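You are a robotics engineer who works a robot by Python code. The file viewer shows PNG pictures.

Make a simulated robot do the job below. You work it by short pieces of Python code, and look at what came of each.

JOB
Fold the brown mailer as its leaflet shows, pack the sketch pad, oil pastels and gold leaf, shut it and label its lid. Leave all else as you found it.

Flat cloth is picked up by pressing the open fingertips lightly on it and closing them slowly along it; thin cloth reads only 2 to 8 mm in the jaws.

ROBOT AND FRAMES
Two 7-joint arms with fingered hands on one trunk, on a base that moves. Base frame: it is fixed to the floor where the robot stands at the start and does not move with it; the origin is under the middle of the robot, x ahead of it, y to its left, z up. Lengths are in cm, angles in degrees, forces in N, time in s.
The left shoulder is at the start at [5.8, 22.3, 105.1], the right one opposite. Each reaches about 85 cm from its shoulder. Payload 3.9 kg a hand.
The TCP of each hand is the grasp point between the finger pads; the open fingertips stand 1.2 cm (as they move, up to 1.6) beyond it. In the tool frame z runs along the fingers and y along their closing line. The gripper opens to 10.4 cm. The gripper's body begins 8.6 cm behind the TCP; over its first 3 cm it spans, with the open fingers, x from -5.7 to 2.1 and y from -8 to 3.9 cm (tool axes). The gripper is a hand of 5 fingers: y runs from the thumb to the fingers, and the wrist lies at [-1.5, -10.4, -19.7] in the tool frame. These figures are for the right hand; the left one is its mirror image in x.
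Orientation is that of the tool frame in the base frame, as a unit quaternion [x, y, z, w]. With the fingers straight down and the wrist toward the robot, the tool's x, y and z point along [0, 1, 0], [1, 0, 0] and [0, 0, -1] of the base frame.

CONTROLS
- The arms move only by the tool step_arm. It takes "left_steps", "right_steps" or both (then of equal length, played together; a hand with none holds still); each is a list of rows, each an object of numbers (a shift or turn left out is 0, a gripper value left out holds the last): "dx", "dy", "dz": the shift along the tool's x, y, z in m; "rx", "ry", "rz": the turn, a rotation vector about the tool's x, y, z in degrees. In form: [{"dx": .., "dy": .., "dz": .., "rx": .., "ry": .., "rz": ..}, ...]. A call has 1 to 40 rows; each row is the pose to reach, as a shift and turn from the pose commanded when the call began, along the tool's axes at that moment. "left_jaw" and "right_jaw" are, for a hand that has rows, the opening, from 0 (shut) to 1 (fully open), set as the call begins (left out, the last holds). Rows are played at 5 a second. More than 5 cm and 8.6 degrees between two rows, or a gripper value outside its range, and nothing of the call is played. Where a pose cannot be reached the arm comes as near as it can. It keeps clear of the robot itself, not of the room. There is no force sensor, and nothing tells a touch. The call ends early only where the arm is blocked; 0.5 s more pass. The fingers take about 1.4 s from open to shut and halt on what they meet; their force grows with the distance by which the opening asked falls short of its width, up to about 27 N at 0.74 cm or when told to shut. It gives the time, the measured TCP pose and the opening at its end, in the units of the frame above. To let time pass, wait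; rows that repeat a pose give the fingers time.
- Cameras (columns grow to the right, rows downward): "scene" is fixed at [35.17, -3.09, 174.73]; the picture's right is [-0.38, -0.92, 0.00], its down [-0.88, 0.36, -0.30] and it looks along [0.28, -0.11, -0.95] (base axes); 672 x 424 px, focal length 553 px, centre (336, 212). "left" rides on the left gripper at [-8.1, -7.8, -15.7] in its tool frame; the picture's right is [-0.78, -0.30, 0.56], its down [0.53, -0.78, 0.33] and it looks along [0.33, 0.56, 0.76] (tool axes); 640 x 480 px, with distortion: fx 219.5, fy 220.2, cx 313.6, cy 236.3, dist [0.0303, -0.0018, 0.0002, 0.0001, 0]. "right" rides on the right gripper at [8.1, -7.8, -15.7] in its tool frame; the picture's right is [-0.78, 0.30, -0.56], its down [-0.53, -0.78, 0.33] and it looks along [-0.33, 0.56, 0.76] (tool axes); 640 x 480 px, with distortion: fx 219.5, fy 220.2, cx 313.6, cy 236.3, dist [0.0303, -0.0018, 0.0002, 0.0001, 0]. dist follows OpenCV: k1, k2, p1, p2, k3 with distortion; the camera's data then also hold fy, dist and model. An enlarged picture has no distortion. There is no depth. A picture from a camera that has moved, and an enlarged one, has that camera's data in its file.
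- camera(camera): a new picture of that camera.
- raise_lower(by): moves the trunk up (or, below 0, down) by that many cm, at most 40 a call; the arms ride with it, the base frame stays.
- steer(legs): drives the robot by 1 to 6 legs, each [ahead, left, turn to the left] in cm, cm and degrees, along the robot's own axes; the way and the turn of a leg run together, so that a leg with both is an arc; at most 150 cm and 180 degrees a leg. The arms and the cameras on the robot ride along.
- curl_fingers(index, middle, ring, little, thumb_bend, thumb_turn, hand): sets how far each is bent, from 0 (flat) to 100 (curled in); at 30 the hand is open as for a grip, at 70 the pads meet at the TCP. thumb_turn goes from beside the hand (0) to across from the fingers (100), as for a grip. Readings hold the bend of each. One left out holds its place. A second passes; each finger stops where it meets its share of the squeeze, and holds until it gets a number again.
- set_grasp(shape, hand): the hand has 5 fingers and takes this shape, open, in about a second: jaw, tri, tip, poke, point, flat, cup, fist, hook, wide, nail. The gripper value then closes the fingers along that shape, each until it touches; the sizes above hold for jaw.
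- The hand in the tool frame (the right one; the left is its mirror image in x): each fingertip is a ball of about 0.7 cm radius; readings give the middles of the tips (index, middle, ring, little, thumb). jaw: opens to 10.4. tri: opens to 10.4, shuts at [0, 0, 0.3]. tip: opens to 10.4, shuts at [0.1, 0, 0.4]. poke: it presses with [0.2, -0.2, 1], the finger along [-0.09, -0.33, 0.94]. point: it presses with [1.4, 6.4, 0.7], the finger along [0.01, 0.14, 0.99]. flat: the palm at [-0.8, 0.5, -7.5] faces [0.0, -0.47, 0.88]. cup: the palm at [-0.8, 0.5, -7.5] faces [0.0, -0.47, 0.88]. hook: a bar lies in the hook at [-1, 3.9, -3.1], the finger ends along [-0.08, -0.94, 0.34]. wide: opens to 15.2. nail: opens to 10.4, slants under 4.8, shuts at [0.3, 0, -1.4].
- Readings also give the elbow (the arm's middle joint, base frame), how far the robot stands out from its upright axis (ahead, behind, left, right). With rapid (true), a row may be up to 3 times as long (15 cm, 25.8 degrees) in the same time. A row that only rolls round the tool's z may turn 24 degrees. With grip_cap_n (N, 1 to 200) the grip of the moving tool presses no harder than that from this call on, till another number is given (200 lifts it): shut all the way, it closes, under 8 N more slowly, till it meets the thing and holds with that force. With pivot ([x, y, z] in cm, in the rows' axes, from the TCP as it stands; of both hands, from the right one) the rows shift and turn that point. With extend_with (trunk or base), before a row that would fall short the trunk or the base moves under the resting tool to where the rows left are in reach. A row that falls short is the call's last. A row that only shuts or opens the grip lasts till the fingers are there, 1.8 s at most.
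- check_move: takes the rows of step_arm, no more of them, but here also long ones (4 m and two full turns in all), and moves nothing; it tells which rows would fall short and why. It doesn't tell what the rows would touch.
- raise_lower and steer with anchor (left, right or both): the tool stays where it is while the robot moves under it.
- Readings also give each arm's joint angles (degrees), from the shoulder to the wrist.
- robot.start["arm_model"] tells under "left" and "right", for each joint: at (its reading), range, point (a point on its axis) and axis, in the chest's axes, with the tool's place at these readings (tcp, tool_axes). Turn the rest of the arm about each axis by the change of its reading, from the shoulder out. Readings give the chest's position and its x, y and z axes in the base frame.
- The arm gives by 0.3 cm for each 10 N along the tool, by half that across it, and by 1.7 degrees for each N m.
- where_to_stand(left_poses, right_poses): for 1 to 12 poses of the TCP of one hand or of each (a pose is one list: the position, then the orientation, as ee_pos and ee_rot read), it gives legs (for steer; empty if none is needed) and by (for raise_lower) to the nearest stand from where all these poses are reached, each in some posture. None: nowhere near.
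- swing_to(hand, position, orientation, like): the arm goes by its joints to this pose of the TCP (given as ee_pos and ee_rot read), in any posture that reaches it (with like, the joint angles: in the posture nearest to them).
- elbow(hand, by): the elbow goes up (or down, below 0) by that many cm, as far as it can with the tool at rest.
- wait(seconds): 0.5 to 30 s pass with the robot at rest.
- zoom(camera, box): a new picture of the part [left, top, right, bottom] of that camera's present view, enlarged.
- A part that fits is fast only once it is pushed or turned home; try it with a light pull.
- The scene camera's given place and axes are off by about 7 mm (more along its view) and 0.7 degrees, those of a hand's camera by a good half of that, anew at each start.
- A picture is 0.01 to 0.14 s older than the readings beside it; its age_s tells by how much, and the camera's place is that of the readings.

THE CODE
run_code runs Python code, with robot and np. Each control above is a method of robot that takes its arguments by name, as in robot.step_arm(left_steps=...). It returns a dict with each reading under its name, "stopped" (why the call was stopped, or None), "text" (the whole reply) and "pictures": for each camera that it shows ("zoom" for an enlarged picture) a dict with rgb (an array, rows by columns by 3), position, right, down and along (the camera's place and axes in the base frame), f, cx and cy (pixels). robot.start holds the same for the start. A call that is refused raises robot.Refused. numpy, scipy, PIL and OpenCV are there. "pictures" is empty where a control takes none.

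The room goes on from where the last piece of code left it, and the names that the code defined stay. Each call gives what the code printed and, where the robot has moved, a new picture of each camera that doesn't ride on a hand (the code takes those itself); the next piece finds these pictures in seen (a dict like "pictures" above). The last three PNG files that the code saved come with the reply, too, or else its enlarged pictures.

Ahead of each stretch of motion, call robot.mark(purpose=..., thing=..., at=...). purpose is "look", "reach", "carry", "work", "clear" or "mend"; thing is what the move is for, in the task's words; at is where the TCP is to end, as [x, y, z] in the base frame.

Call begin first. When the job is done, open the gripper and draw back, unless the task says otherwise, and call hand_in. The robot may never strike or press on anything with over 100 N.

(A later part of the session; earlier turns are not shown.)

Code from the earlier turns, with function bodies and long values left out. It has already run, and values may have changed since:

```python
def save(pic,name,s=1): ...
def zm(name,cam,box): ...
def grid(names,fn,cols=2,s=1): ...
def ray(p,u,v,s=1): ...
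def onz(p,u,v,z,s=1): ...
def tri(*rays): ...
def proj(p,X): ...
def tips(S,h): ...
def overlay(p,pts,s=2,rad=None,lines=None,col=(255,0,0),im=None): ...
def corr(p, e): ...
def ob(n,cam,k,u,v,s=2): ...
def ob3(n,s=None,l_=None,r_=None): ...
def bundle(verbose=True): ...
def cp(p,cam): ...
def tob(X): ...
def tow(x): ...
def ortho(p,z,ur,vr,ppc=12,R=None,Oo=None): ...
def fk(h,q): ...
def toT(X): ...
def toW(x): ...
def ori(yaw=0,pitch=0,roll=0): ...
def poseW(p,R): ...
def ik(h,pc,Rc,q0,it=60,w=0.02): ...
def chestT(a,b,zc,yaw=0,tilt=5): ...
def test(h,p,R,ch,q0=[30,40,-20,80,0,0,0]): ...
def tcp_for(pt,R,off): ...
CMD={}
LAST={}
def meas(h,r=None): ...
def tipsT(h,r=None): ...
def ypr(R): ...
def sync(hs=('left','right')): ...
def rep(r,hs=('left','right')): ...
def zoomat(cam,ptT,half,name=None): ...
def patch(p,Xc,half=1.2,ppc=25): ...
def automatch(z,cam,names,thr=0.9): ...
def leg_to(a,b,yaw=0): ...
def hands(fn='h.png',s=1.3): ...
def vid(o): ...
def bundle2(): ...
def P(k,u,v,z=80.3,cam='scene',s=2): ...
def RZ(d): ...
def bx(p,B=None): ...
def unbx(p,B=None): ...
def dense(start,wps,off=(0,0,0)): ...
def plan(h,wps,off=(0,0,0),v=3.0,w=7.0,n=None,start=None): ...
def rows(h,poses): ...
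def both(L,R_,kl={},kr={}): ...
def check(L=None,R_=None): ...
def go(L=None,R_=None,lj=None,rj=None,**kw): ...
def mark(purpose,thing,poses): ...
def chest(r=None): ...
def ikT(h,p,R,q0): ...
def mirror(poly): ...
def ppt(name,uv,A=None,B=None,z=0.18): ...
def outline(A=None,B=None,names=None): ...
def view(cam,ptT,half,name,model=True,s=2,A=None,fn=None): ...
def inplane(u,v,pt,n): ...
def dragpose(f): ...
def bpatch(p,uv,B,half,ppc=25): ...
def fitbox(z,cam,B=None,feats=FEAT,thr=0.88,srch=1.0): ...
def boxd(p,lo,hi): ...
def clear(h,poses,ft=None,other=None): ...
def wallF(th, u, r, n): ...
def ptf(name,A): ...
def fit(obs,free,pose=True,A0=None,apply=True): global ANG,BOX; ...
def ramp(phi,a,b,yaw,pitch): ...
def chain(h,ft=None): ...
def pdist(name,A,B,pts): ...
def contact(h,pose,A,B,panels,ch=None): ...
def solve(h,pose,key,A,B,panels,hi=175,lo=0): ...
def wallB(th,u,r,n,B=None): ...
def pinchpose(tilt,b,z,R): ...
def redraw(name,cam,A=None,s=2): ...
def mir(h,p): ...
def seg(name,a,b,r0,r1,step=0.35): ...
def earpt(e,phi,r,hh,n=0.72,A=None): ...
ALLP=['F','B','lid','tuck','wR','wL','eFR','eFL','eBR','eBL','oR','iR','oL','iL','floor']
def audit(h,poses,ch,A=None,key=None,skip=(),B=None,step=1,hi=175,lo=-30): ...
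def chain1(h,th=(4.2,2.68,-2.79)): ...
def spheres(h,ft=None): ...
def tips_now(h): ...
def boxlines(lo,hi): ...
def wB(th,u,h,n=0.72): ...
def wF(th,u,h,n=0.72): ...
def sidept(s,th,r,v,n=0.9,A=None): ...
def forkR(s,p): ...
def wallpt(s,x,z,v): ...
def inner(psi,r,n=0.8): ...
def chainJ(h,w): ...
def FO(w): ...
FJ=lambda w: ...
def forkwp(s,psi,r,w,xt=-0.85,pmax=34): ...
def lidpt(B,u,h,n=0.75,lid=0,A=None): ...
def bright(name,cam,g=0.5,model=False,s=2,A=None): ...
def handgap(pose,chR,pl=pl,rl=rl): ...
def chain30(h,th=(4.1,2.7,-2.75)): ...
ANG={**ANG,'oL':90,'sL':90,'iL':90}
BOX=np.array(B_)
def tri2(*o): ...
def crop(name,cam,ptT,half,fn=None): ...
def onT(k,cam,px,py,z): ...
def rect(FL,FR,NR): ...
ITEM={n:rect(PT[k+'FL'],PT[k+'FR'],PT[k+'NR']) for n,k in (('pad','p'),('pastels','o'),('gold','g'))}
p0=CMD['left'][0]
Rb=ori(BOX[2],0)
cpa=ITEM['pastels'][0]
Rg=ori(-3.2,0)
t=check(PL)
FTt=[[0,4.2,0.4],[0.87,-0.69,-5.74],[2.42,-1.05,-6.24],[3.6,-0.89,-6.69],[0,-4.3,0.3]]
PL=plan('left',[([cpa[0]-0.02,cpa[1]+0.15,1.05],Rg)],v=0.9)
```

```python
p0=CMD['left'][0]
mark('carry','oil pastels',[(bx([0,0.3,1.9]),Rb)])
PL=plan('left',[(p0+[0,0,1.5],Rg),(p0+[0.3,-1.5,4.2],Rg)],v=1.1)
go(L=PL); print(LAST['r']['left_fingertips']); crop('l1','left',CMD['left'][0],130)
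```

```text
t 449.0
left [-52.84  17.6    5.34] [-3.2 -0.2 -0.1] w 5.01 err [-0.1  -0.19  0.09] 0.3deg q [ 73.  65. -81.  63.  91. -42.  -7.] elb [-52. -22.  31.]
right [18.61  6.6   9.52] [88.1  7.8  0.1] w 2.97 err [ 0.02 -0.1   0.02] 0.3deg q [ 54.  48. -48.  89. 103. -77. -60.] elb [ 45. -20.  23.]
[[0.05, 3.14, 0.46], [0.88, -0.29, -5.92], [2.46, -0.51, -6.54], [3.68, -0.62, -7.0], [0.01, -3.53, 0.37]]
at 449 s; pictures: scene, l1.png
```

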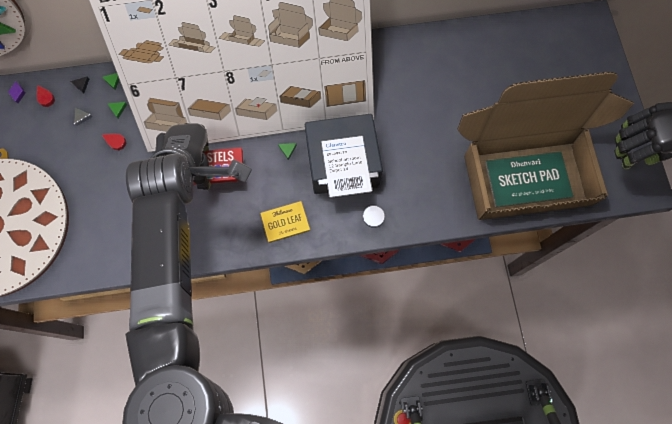

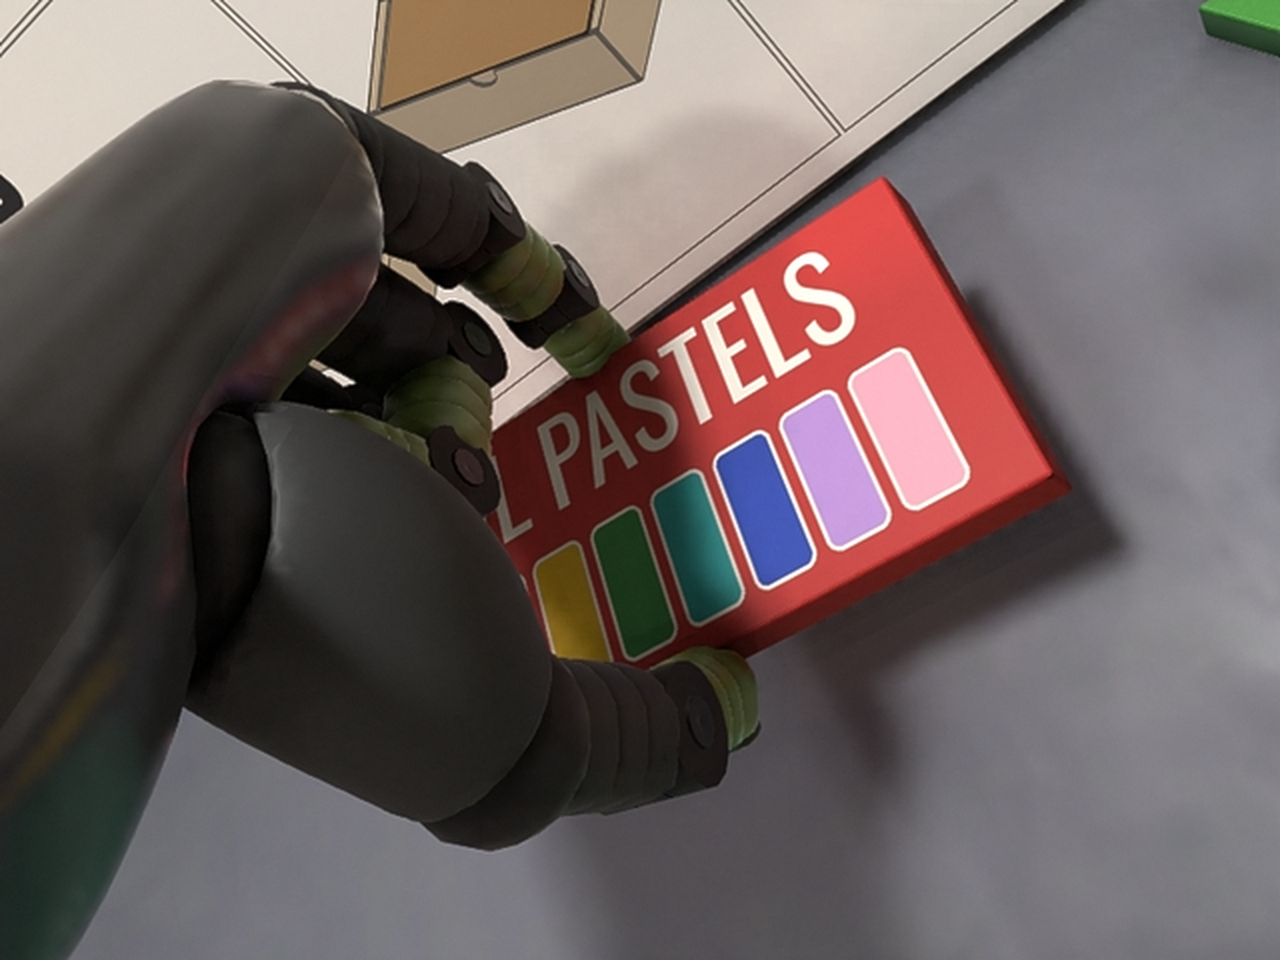

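```python
PL=plan('left',[([-49,10,9.0],Rg),([-38,5.6,11.0],ori(-2,0)),([-16,6.0,11.0],Rb),(bx([-3.5,-0.6,9.4]),Rb),(bx([0.1,0.45,6.2]),Rb)],v=3.4)
PL+=plan('left',[(bx([0.1,0.5,1.85]),Rb)],v=1.2,start=PL[-1])
t=check(PL); clear('left',PL); assert 'every row' in t
go(L=PL); print(LAST['r']['left_fingertips'])
view('left',bx([1,0,2]),200,'l1'); view('right',bx([0,0,3]),110,'r1',model=False)
```

```text
26 rows: every row is in reach
left fingertips at the last pose, as now bent (base frame): [[57.7, -48.9, 81.6], [54.6, -47.1, 87.9], [54.8, -45.5, 88.5], [55.0, -44.3, 89.0], [51.3, -47.1, 81.7]]
left {'table': (0.6, 't0', 25), 'printer': (3.0, 't0', 10), 'label': (2.2, 't0', 8), 'leaflet': (5.8, 't0', 0), 'hand': (3.3, 'cam', 'k0', 25)}
t 454.5
left [3.67 9.33 2.24] [-0.9 -0.1 -0.2] w 5.02 err [-0.04 -0.06  0.39] 0.3deg q [ 72.  11. -91.  92.  33. -82.  86.] elb [-28.  -7.  25.]
right [18.81  6.85  9.51] [88.2  7.9 -0. ] w 2.97 err [0.23 0.15 0.01] 0.2deg q [ 54.  48. -48.  89. 103. -77. -60.] elb [ 44. -20.  23.]
[[0.09, 3.16, 0.41], [0.88, -0.29, -5.92], [2.47, -0.48, -6.62], [3.68, -0.62, -7.0], [0.01, -3.53, 0.37]]
at 454 s; pictures: scene, l1.png, r1.png
```

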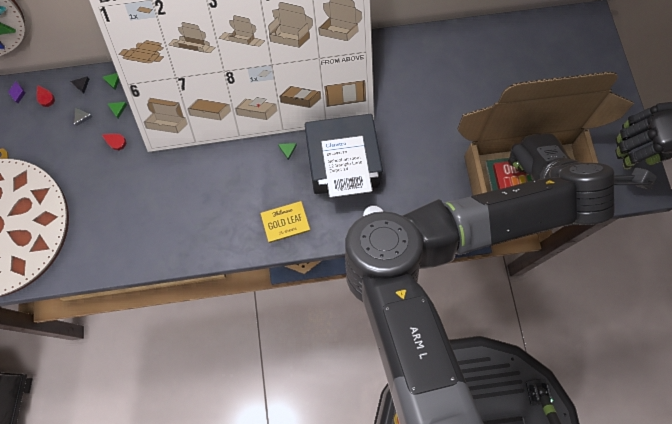

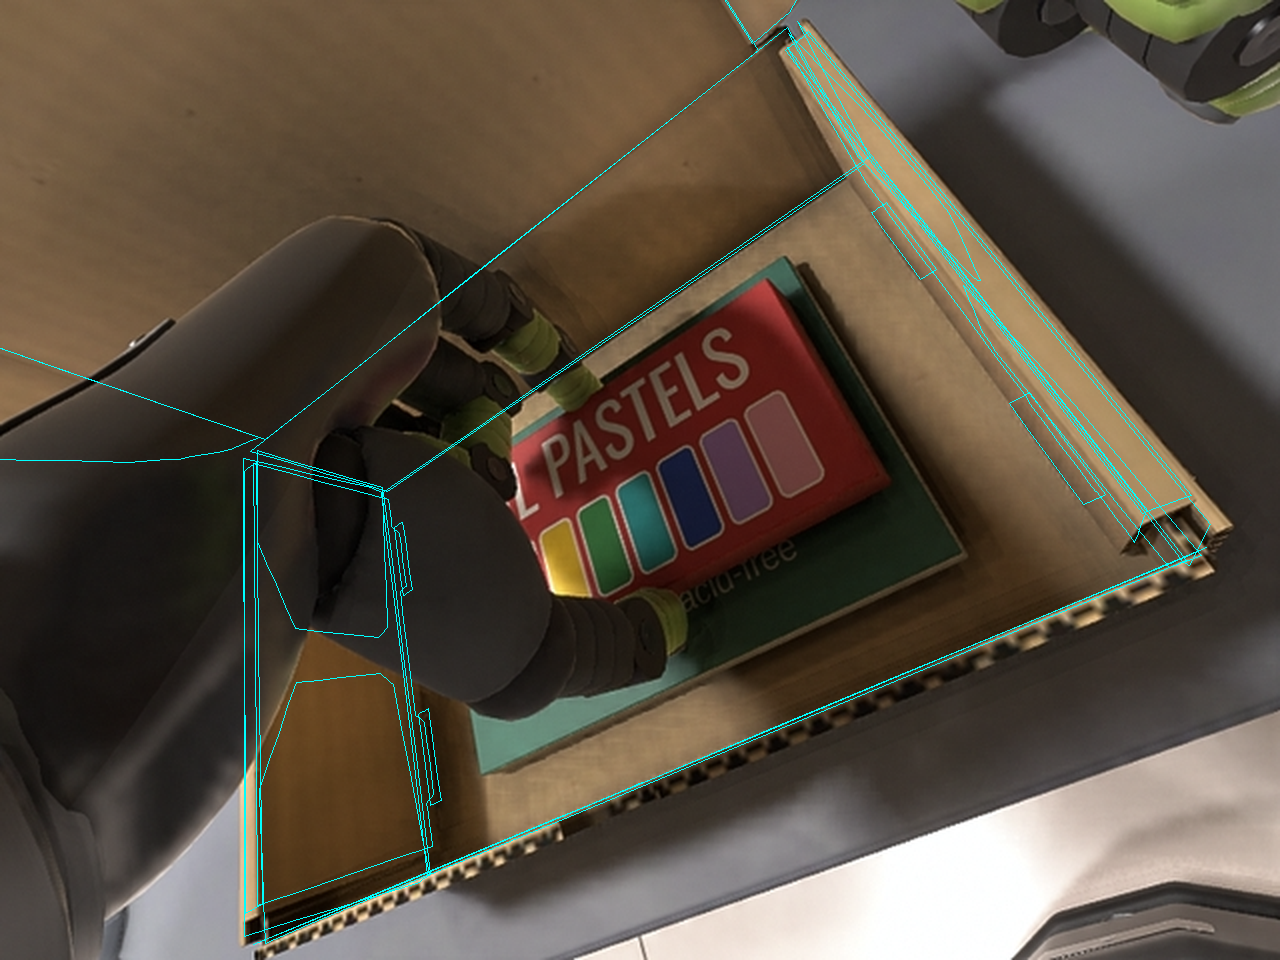

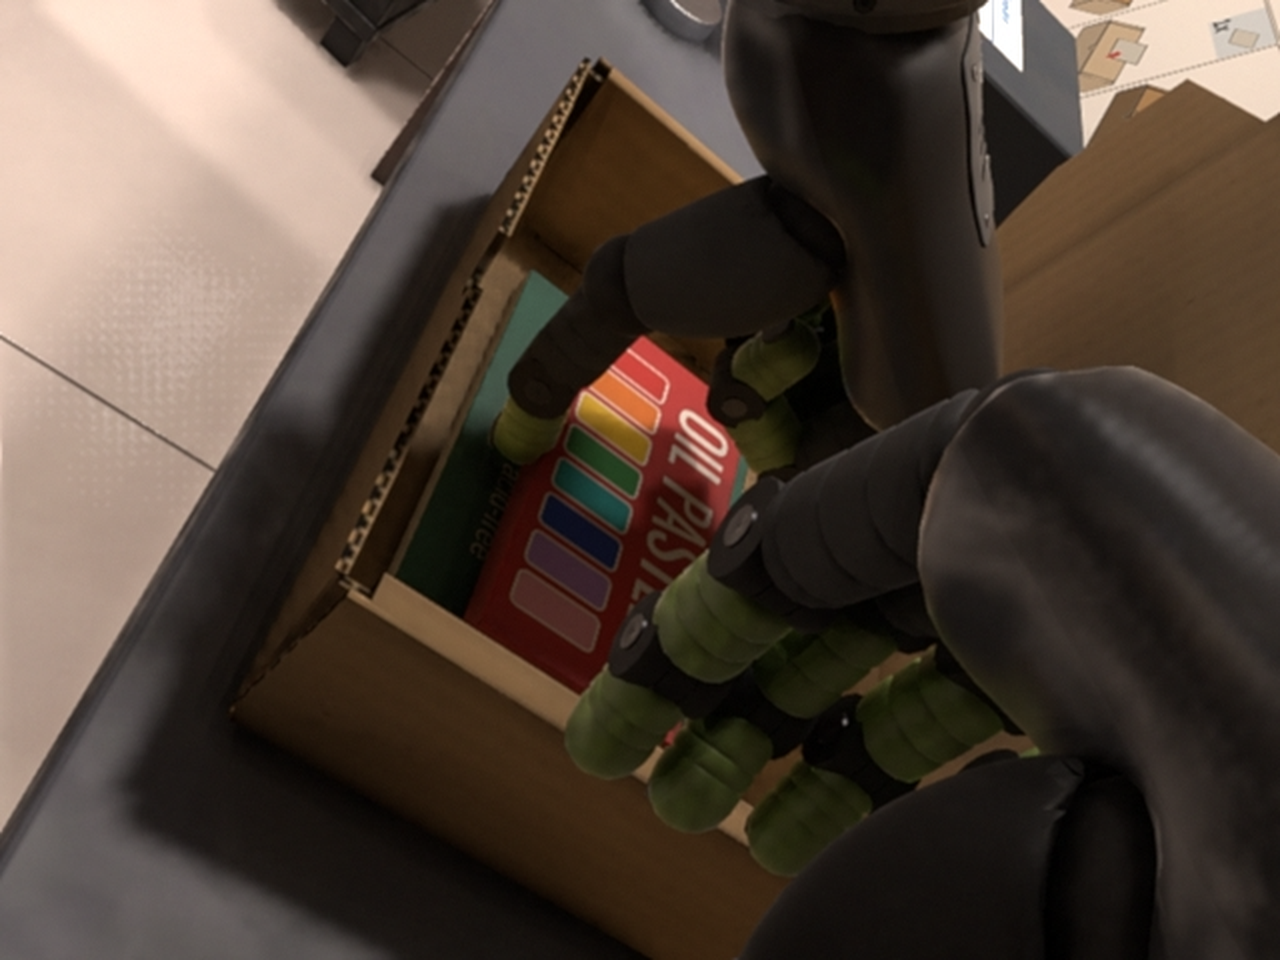

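```python
cg=ITEM['gold'][0]; Rg=ori(8.9,0)
P_=[CMD['left']]+plan('left',[(bx([0.1,0.45,3.4]),Rb)],n=2)
PL=P_+plan('left',[(bx([0,0.1,6.6]),Rb),(bx([-3,-1.2,9.3]),Rb),([-16,4.6,10.4],ori(3,0)),([-35,4.6,10.2],Rg),([cg[0]+0.3,cg[1]-0.5,6.5],Rg),([cg[0],cg[1]+0.2,3.4],Rg)],v=4.0,start=P_[-1])
t=check(PL); clear('left',PL,ft=FTt); assert 'every row' in t
mark('reach','gold leaf',[(cg,Rg)])
go(L=PL,lj=6.8/10.4); print(tipsT('left')[[0,4]].round(2))
crop('l1','left',cg,130); view('scene',bx([0,0,2],BOX),110,'s1')
```

```text
18 rows: every row is in reach
left fingertips at the last pose, as now bent (base frame): [[67.0, -4.8, 83.1], [63.6, -3.6, 89.4], [63.6, -2.0, 90.1], [63.6, -0.8, 90.5], [60.3, -4.2, 83.2]]
left {'table': (0.7, 't0', 0), 'printer': (2.5, 't0', 14), 'label': (1.5, 't0', 13), 'hand': (3.3, 'cam', 'k0', 0)}
t 459.4
left [-40.74   6.9    3.34] [ 9.  -0.4 -0.4] w 6.93 err [-0.08 -0.44 -0.06] 0.6deg q [ 67.  77. -85. 108.  46. -49.  59.] elb [-55. -28.  32.]
right [18.59  6.71  9.51] [88.1  7.8  0.1] w 2.97 err [0.01 0.01 0.01] 0.3deg q [ 55.  48. -49.  89. 104. -76. -61.] elb [ 45. -19.  23.]
[[-41.34  10.87   2.9 ]
 [-40.08   2.81   3.02]]
at 459 s; pictures: scene, l1.png, s1.png
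```

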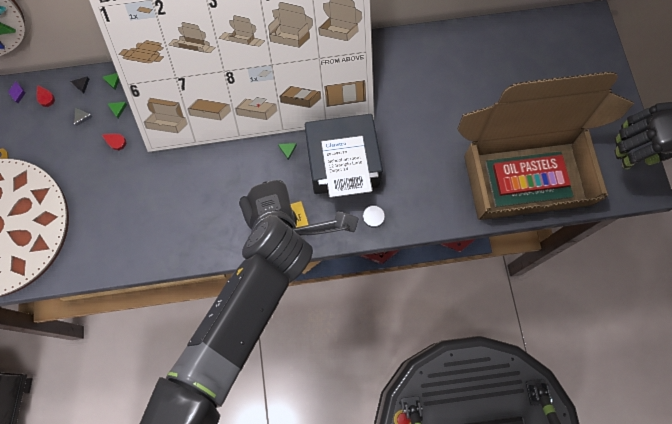

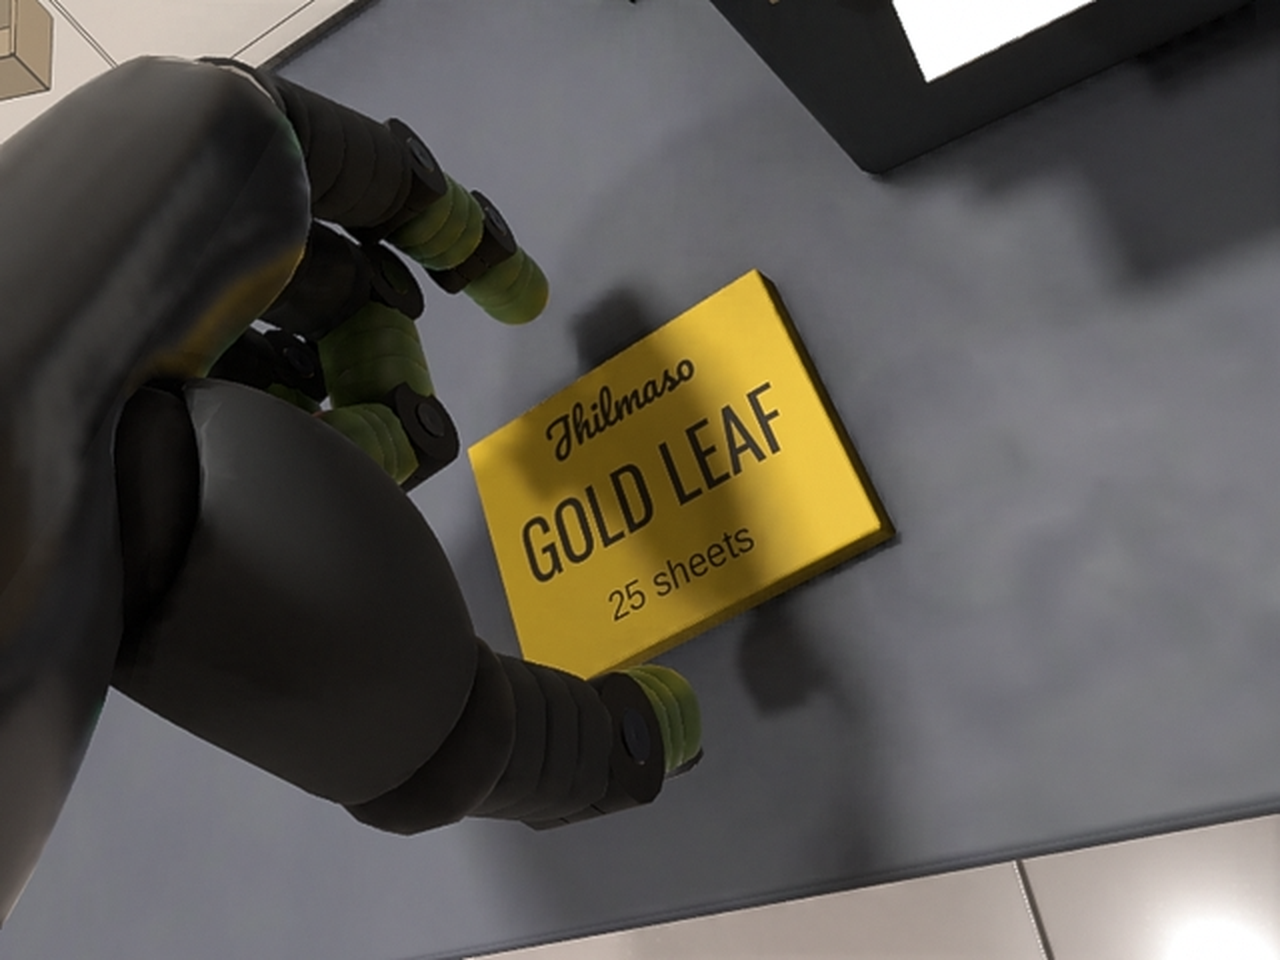

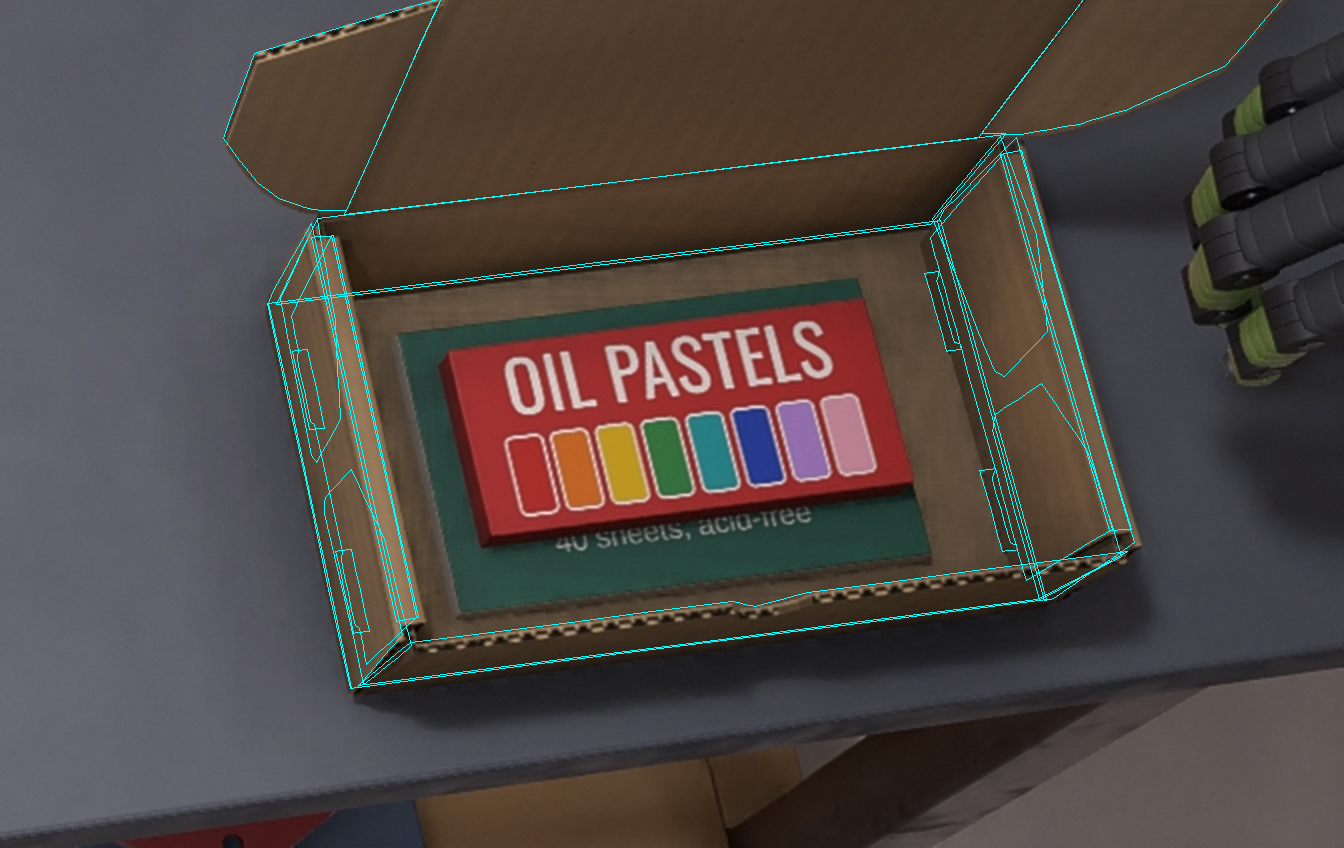

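```python
print(((onT('l1','left',469,448,0.8)+onT('l1','left',883,524,0.8))/2).round(2))
PL=plan('left',[([cg[0]+0.0,cg[1]+0.42,0.98],Rg)],v=0.9)
go(L=PL); print(tipsT('left')[[0,4]].round(2))
go(L=[CMD['left']],lj=0.0,grip_cap_n=12); print(LAST['r']['left_fingertips'])
assert 4.4<LAST['r']['left_width']<5.9
p0=CMD['left'][0]
mark('carry','gold leaf',[(bx([0,0.3,3.0]),Rb)])
PL=plan('left',[(p0+[0,0,1.5],Rg),(p0+[0,-1.0,4.2],Rg)],v=1.1)
go(L=PL); crop('l1','left',CMD['left'][0],130)
```

```text
[-40.57   7.23   0.8 ]
t 460.5
left [-40.64   7.26   1.06] [ 9.  -0.2 -0.1] w 6.92 err [ 0.02 -0.3   0.08] 0.3deg q [ 65.  75. -86. 106.  43. -47.  61.] elb [-54. -28.  32.]
right [18.58  6.7   9.51] [88.1  7.8  0.1] w 2.97 err [-0.   -0.    0.01] 0.3deg q [ 55.  48. -49.  89. 104. -76. -61.] elb [ 45. -20.  23.]
[[-41.24  11.23   0.63]
 [-39.98   3.17   0.73]]
t 462.6
left [-40.68   7.24   1.09] [ 9.  -0.1 -0.2] w 4.75 err [-0.02 -0.32  0.11] 0.3deg q [ 65.  75. -86. 106.  43. -46.  61.] elb [-55. -28.  31.]
right [18.61  6.68  9.52] [88.1  7.8  0.1] w 2.97 err [ 0.02 -0.02  0.02] 0.3deg q [ 55.  48. -49.  89. 104. -76. -61.] elb [ 45. -20.  23.]
[[-0.06, 3.0, 0.44], [0.94, -0.35, -5.63], [2.52, -0.79, -6.44], [3.58, -0.64, -6.89], [-0.03, -3.34, 0.3]]
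t 464.1
left [-40.76   6.26   5.19] [ 9.  -0.3 -0.2] w 4.75 err [-0.1  -0.3   0.01] 0.4deg q [ 68.  79. -83. 111.  48. -51.  58.] elb [-55. -30.  33.]
right [18.58  6.7   9.51] [88.1  7.8  0.1] w 2.97 err [-0.   -0.    0.01] 0.3deg q [ 55.  48. -49.  89. 104. -76. -61.] elb [ 45. -20.  23.]
at 464 s; pictures: scene, l1.png
```

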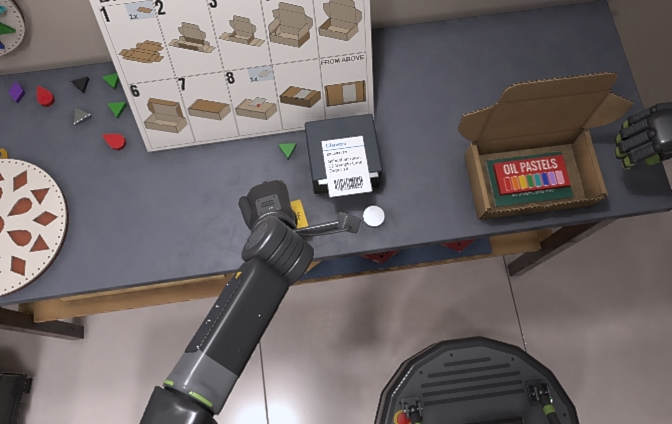

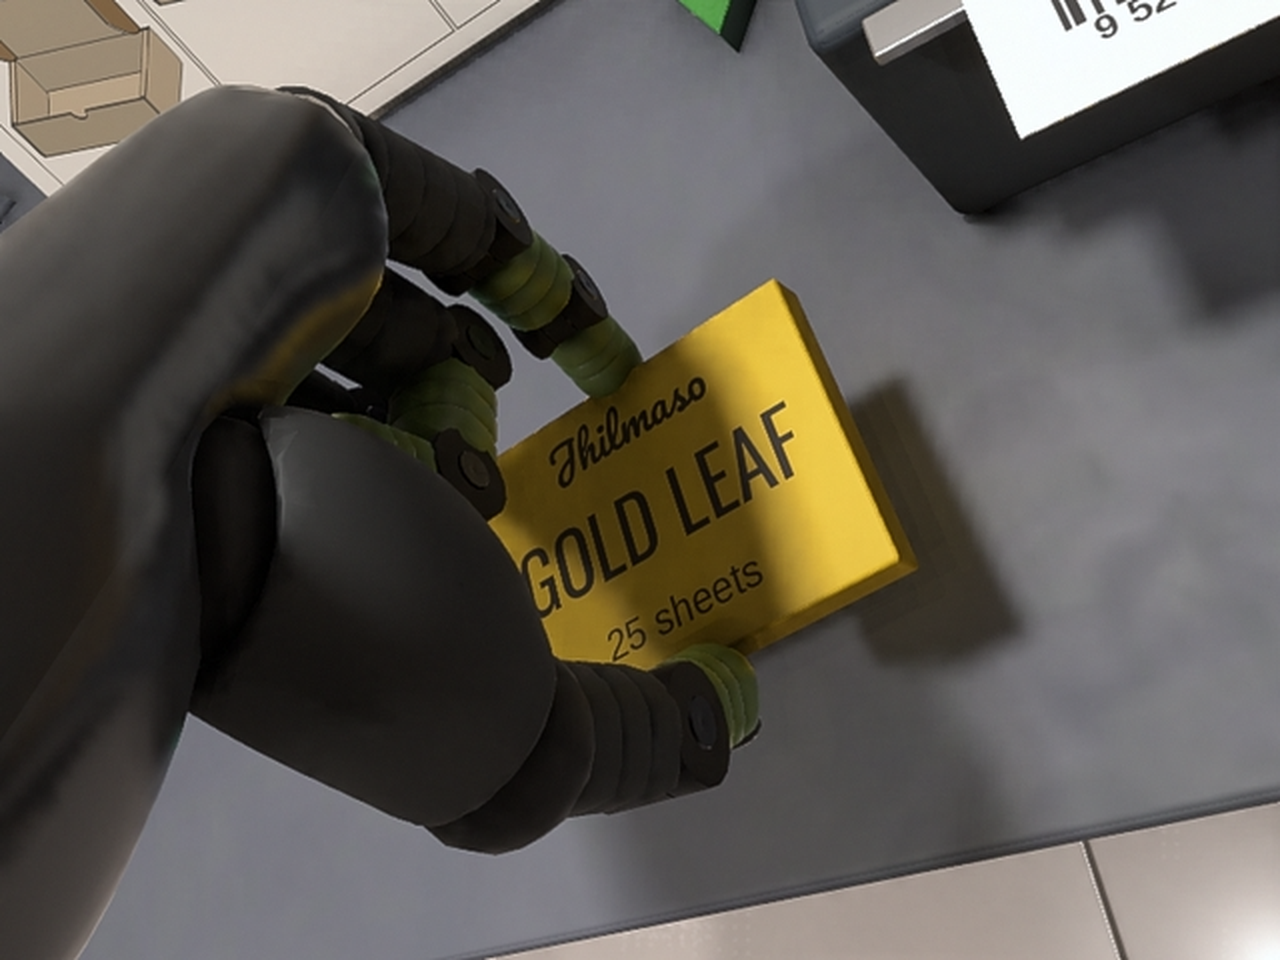

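```python
PL=plan('left',[([-39.5,4.6,9.3],ori(7,0)),([-33,4.2,10.8],ori(5,0)),([-16,6.0,10.8],Rb),(bx([-3.5,-0.4,9.4]),Rb),(bx([0.1,0.45,6.5]),Rb)],v=3.4)
PL+=plan('left',[(bx([0.1,0.5,3.0]),Rb)],v=1.1,start=PL[-1])
t=check(PL); clear('left',PL); assert 'every row' in t
go(L=PL); print(LAST['r']['left_fingertips'])
view('left',bx([1,0,2]),200,'l1',model=False); view('right',bx([0,0,3]),110,'r1',model=False)
```

```text
21 rows: every row is in reach
left fingertips at the last pose, as now bent (base frame): [[57.5, -48.8, 82.8], [54.7, -47.1, 89.1], [54.8, -45.5, 89.7], [55.0, -44.3, 90.2], [51.3, -47.1, 82.9]]
left {'table': (1.8, 't0', 20), 'printer': (3.4, 't0', 6), 'label': (2.1, 't0', 5), 'hand': (3.6, 'cam', 'k0', 20)}
t 468.6
left [3.7  9.23 3.28] [-0.4 -0.2 -0. ] w 4.74 err [-0.01 -0.16  0.28] 0.4deg q [ 73.  11. -90.  93.  34. -83.  86.] elb [-28.  -7.  25.]
right [18.78  6.63  9.55] [88.2  7.9 -0. ] w 2.97 err [ 0.19 -0.07  0.05] 0.2deg q [ 55.  48. -49.  89. 104. -76. -60.] elb [ 45. -20.  23.]
[[-0.06, 3.0, 0.44], [0.92, -0.2, -5.88], [2.49, -0.47, -6.53], [3.61, -0.57, -6.92], [-0.13, -3.42, 0.33]]
at 469 s; pictures: scene, l1.png, r1.png
```

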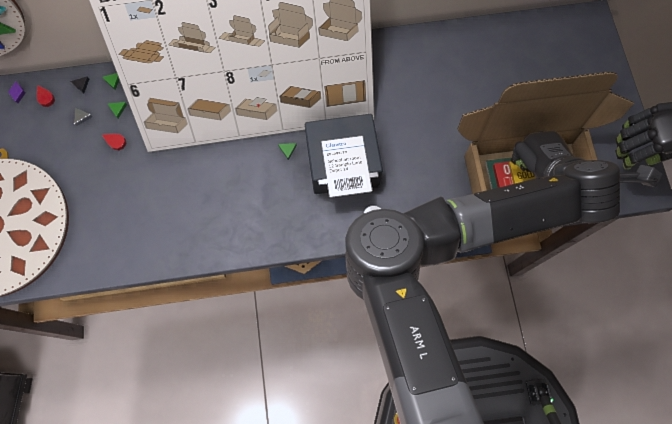

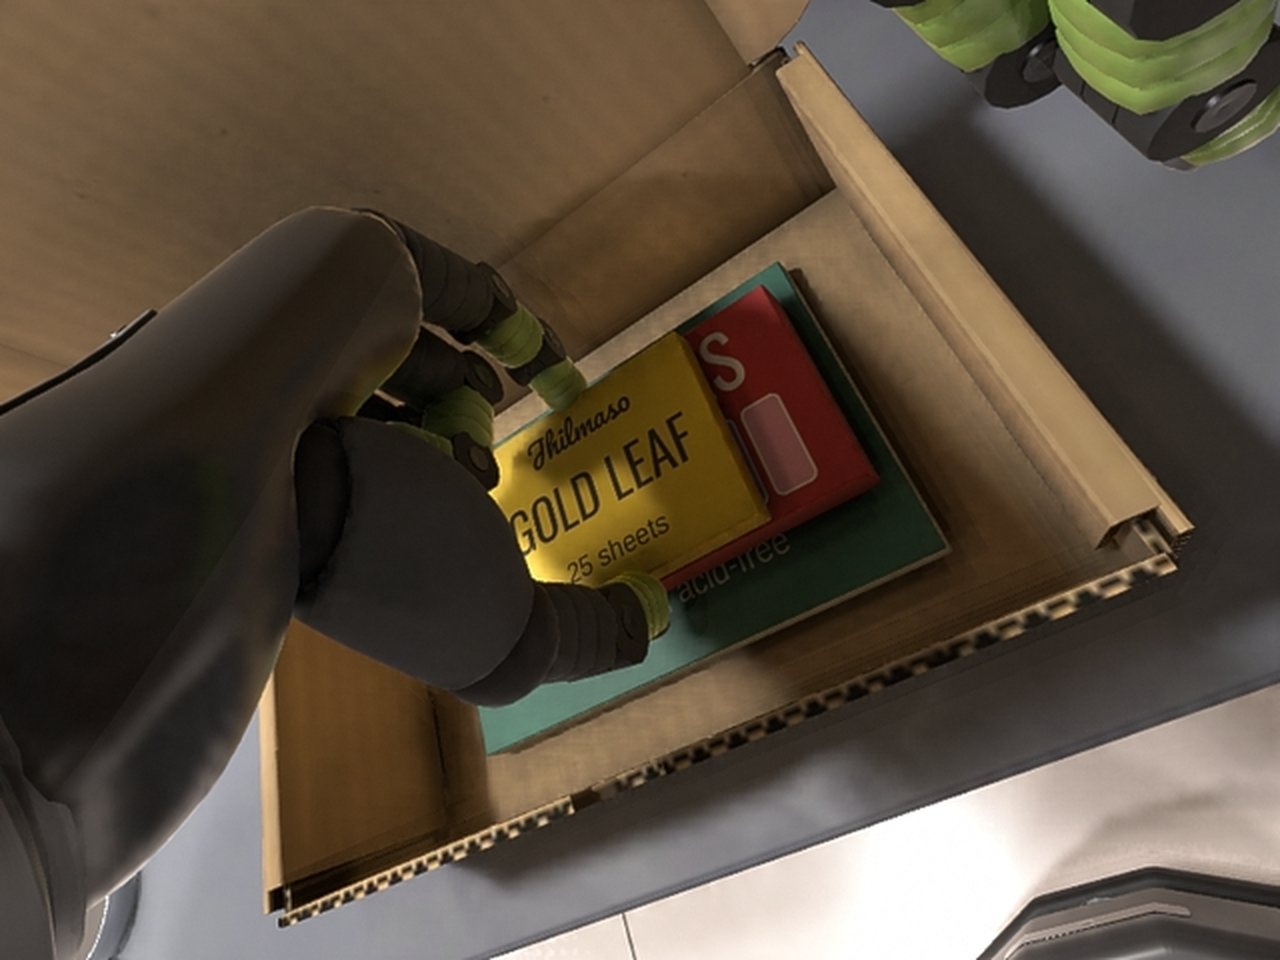

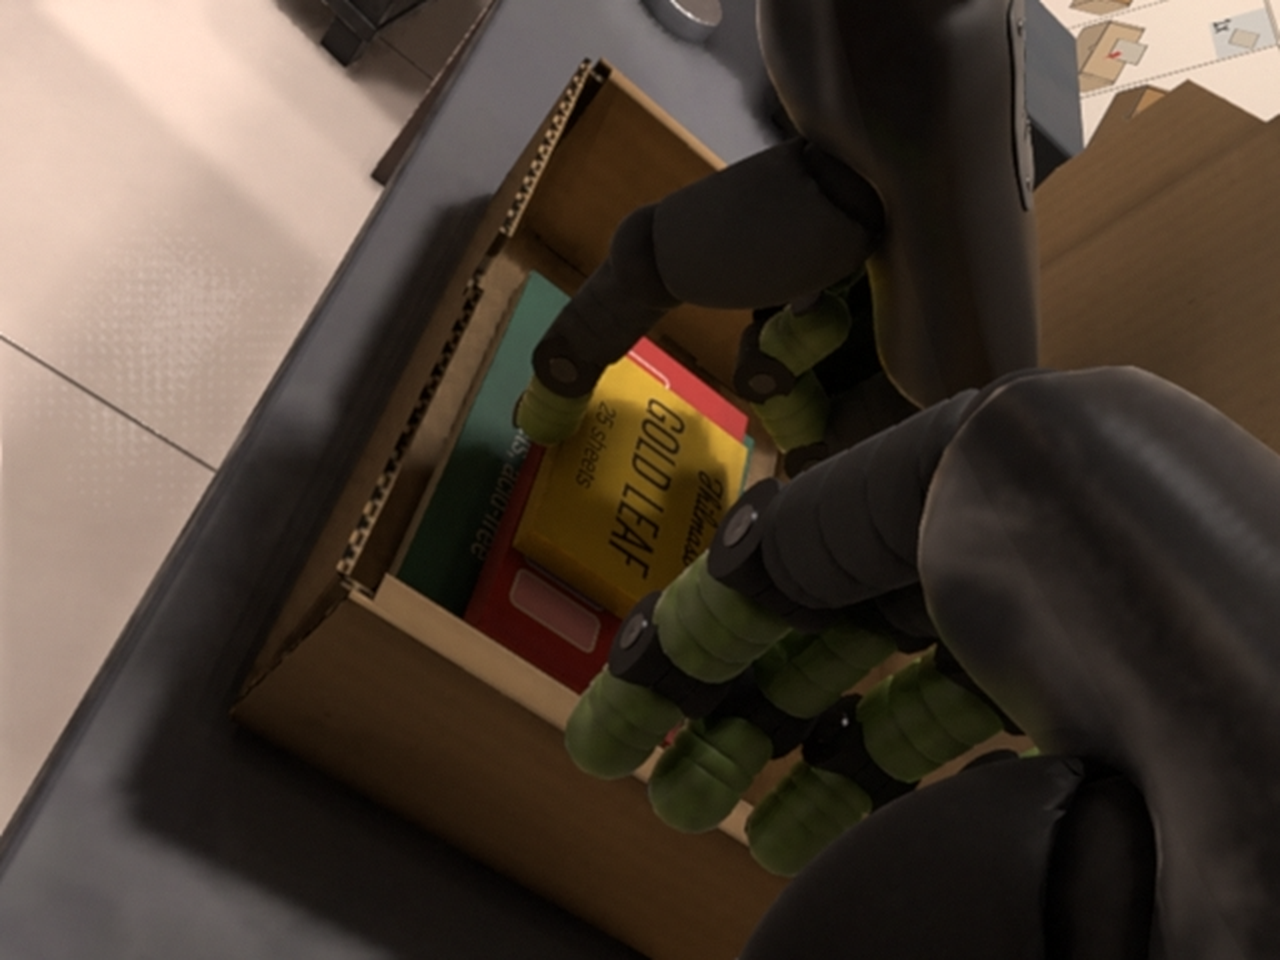

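```python
def lp(u,s,d,A=None,B=None): return ppt('lid',[(u,11.57+s)],A,B,z=0.09+d)[0]
def flap(sd,th,r,s=7.0,n=0.85,A=None):
    a=np.radians(th); g=1 if sd=='R' else -1
    return lp(g*(9.28+r*np.cos(a)+n*np.sin(a)),s,r*np.sin(a)-n*np.cos(a),A)
def TH_(w): return np.array([0,-0.8-w/2,0.33])
yb=BOX[2]; lean=-(ANG['B']+ANG['lid']-90); print('lean back',lean,lp(0,11.8,0),lp(0,16.65,0))
RLs=ori(yb,-lean*0.5,-60); wl_=3.6
PL0=[CMD['left']]+plan('left',[(bx([0.1,0.45,4.4]),Rb)],n=2)
PL1=plan('left',[(bx([-0.5,0,7.6]),Rb),(bx([-7,-0.5,11]),ori(yb,0,-20)),(bx([-16.5,1.5,12.6]),ori(yb,0,-48)),(tcp_for(lp(-18.0,7.0,-1.6),RLs,TH_(wl_)),RLs)],v=3.6,start=PL0[-1])
PL=PL0+PL1
RRh=ori(yb+3,6)
top=lp(-1.5,18.8,0.0)
PR1=plan('right',[(bx([15,-1.5,16]),ori(65,10)),(bx([9,3.0,24]),ori(25,10)),(top,RRh)],v=3.5)
n=max(len(PL),len(PR1)); print(len(PL),len(PR1))
PL=PL+[PL[-1]]*(n-len(PL)); PR=[CMD['right']]*(n-len(PR1))+PR1
PR2=plan('right',[(lp(-1.5,11.1,0.0),RRh)],v=2.0,start=PR[-1])
check(PL+[PL[-1]]*len(PR2),PR+PR2)
clear('left',PL,ft=FTt,other=PR)
cT=[c for c in chainJ('left',6.6) if c[0][0] in 'ITpc']
print([contact('left',p_,ANG,BOX,[q_ for q_ in ALLP if q_!='floor'],cT)[:2] for p_ in PL])
print(contact('left',PL[-1],ANG,BOX,ALLP,chainJ('left',10.4)))
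print([contact('right',p_,ANG,BOX,ALLP,chainJ('right',3.0))[:2] for p_ in PR+PR2])
print(contact('right',PR2[-1],ANG,BOX,['tuck'],chainJ('right',0.2)))
wps=[(flap('L',-4,4.1),RLs)]+[(flap('L',th,r_),RLs) for th,r_ in ((20,4.0),(45,3.8),(68,3.6),(90,3.5),(112,3.5),(135,3.5))]
PS=plan('left',wps,off=TH_(wl_),v=1.2,start=PL[-1])
audit('left',PS,chainJ('left',wl_),key='wL',step=2)
clear('left',PS,ft=FJ(wl_),other=[PR2[-1]]*len(PS)); check(PL+PS)
```

```text
lean back 5.435274881172376 [ 3.7  16.46 17.34] [ 3.71 16.92 22.17]
15 14
20 rows: every row is in reach
left fingertips at the last pose, as now bent (base frame): [[72.7, -34.2, 92.2], [71.3, -27.7, 94.8], [71.3, -26.4, 93.7], [71.4, -25.3, 92.9], [66.6, -32.5, 92.7]]
right fingertips at the last pose, as now bent (base frame): [[64.3, -48.4, 96.6], [63.9, -50.1, 96.6], [63.5, -51.7, 97.0], [63.3, -53.1, 98.2], [59.7, -48.0, 96.2]]
left {'table': (1.8, 't0', 0), 'printer': (3.2, 'k3', 14), 'hand': (3.6, 'cam', 'k0', 0), 'leaflet': (5.6, 'k3', 14)}
[(-0.03, 'lid'), (0.06, 'lid'), (0.16, 'lid'), (0.55, 'lid'), (1.06, 'lid'), (1.34, 'lid'), (1.62, 'lid'), (1.47, 'lid'), (0.99, 'wL'), (0.62, 'wL'), (1.09, 'wL'), (1.46, 'wL'), (3.47, 'wL'), (3.27, 'wL'), (3.27, 'wL')]
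(3.64, 'wL', 'Ta0.0', array([-18. ,  18.4,   1.8]))
[(2.29, 'wR'), (2.13, 'wR'), (1.85, 'wR'), (1.93, 'wR'), (2.87, 'wR'), (3.21, 'wR'), (3.69, 'wR'), (3.49, 'tuck'), (2.91, 'tuck'), (2.77, 'tuck'), (2.72, 'tuck'), (1.35, 'tuck'), (1.15, 'tuck'), (1.77, 'tuck'), (1.7, 'tuck'), (1.34, 'tuck'), (1.31, 'tuck'), (1.31, 'tuck'), (1.31, 'lid'), (1.31, 'lid')]
(0.23, 'tuck', 'Ld0.0', array([ 2.8, 24.1, -1. ]))
0  | (7.36, 'lid', 'Ta0.0')
2  | (5.06, 'lid', 'Ta0.0')
4 wL=8 by Ta1.4 at [-14.3  19.3  -0.7] | (3.18, 'lid', 'Ta0.0')
6 wL=36 by Ta0.0 at [-13.   18.6  -0.8] | (2.98, 'lid', 'Ta0.0')
8 wL=72 by Ta0.0 at [-12.8  18.6  -0.8] | (1.74, 'lid', 'Id0.0')
10 wL=110 by Ta0.0 at [-12.7  18.6  -0.8] | (0.71, 'lid', 'Id0.0')
12 wL=136 by Ta0.0 at [-12.8  18.6  -0.8] | (1.18, 'lid', 'Id0.0')
left {'printer': (3.2, 'k3', 0), 'hand': (4.2, 'cam', 'cam', 12), 'leaflet': (5.6, 'k3', 0)}
28 rows: every row is in reach
left fingertips at the last pose, as now bent (base frame): [[65.4, -43.2, 92.7], [64.0, -36.7, 95.2], [64.0, -35.4, 94.2], [64.2, -34.3, 93.4], [59.3, -41.5, 93.2]]
at 469 s; pictures: scene
```

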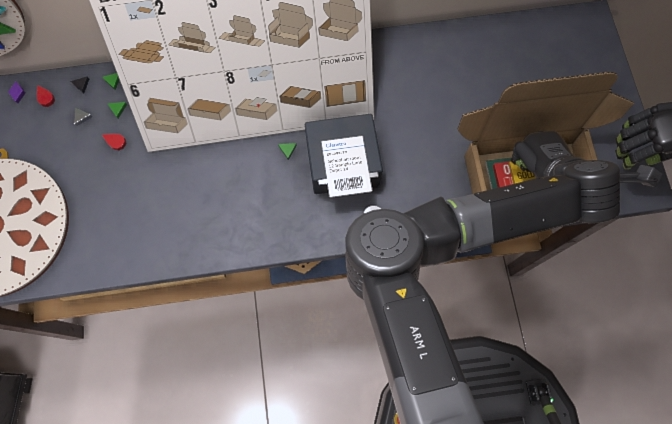

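```python
PL0=[CMD['left']]+plan('left',[(bx([0.1,0.3,4.4]),Rb)],n=2)
PL1=plan('left',[(bx([-0.5,-0.3,7.8]),Rb),(bx([-7,-1.3,11]),ori(yb,0,-20)),(bx([-16.8,0.5,12.6]),ori(yb,0,-48)),(tcp_for(lp(-17.5,7.0,-1.4),RLs,TH_(wl_)),RLs)],v=3.6,start=PL0[-1])
PL=PL0+PL1
PR1=plan('right',[(bx([15,-1.5,16]),ori(65,10)),(bx([9,3.0,24.5]),ori(25,10)),(top,RRh)],v=3.5)
n=max(len(PL),len(PR1)); PL=PL+[PL[-1]]*(n-len(PL)); PR=[CMD['right']]*(n-len(PR1))+PR1
t=check(PL,PR); assert 'every row' in t
print(min(contact('left',p_,ANG,BOX,['wL'],cT)[0] for p_ in PL))
mark('reach','mailer: lid and its left flap',PL)
go(PL,PR,lj=6.3/10.4,rj=3.6/10.4,grip_cap_n=200)
r=robot.set_grasp(shape='jaw',hand='left'); rep(r)
view('scene',bx([0,3,6],BOX),130,'s1'); view('right',lp(-1.5,12,0),200,'r1'); view('left',lp(-11,7,0),160,'l1')
```

```text
15 rows: every row is in reach
left fingertips at the last pose, as now bent (base frame): [[72.4, -34.7, 92.3], [71.0, -28.2, 94.8], [71.0, -26.8, 93.7], [71.1, -25.8, 92.9], [66.2, -33.0, 92.7]]
right fingertips at the last pose, as now bent (base frame): [[65.0, -48.6, 104.3], [64.6, -50.3, 104.3], [64.2, -51.9, 104.7], [64.0, -53.3, 105.9], [60.5, -48.2, 103.9]]
1.57
t 473.1
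left [-14.16  19.9   12.35] [ -0.9  -3.1 -60.3] w 6.55 err [-0.12 -0.32 -0.12] 0.5deg q [ 60.  47. -65.  81. 108. -29.  28.] elb [-46. -17.  24.]
right [ 2.23 17.16 24.38] [2.3 6.  0. ] w 3.54 err [0.02 0.03 0.07] 0.0deg q [ 80.  17. -61.  93.  39. -94.  57.] elb [30. -7. 31.]
t 474.0
left [-14.21  19.94  12.32] [ -0.8  -3.  -60.3] w 9.74 err [-0.17 -0.28 -0.15] 0.4deg q [ 60.  47. -65.  81. 108. -29.  29.] elb [-46. -17.  24.]
right [ 2.19 17.19 24.18] [ 2.4  6.  -0. ] w 3.54 err [-0.02  0.05 -0.13] 0.1deg q [ 80.  17. -61.  93.  40. -94.  57.] elb [30. -7. 31.]
at 474 s; pictures: scene, s1.png, r1.png, l1.png
```

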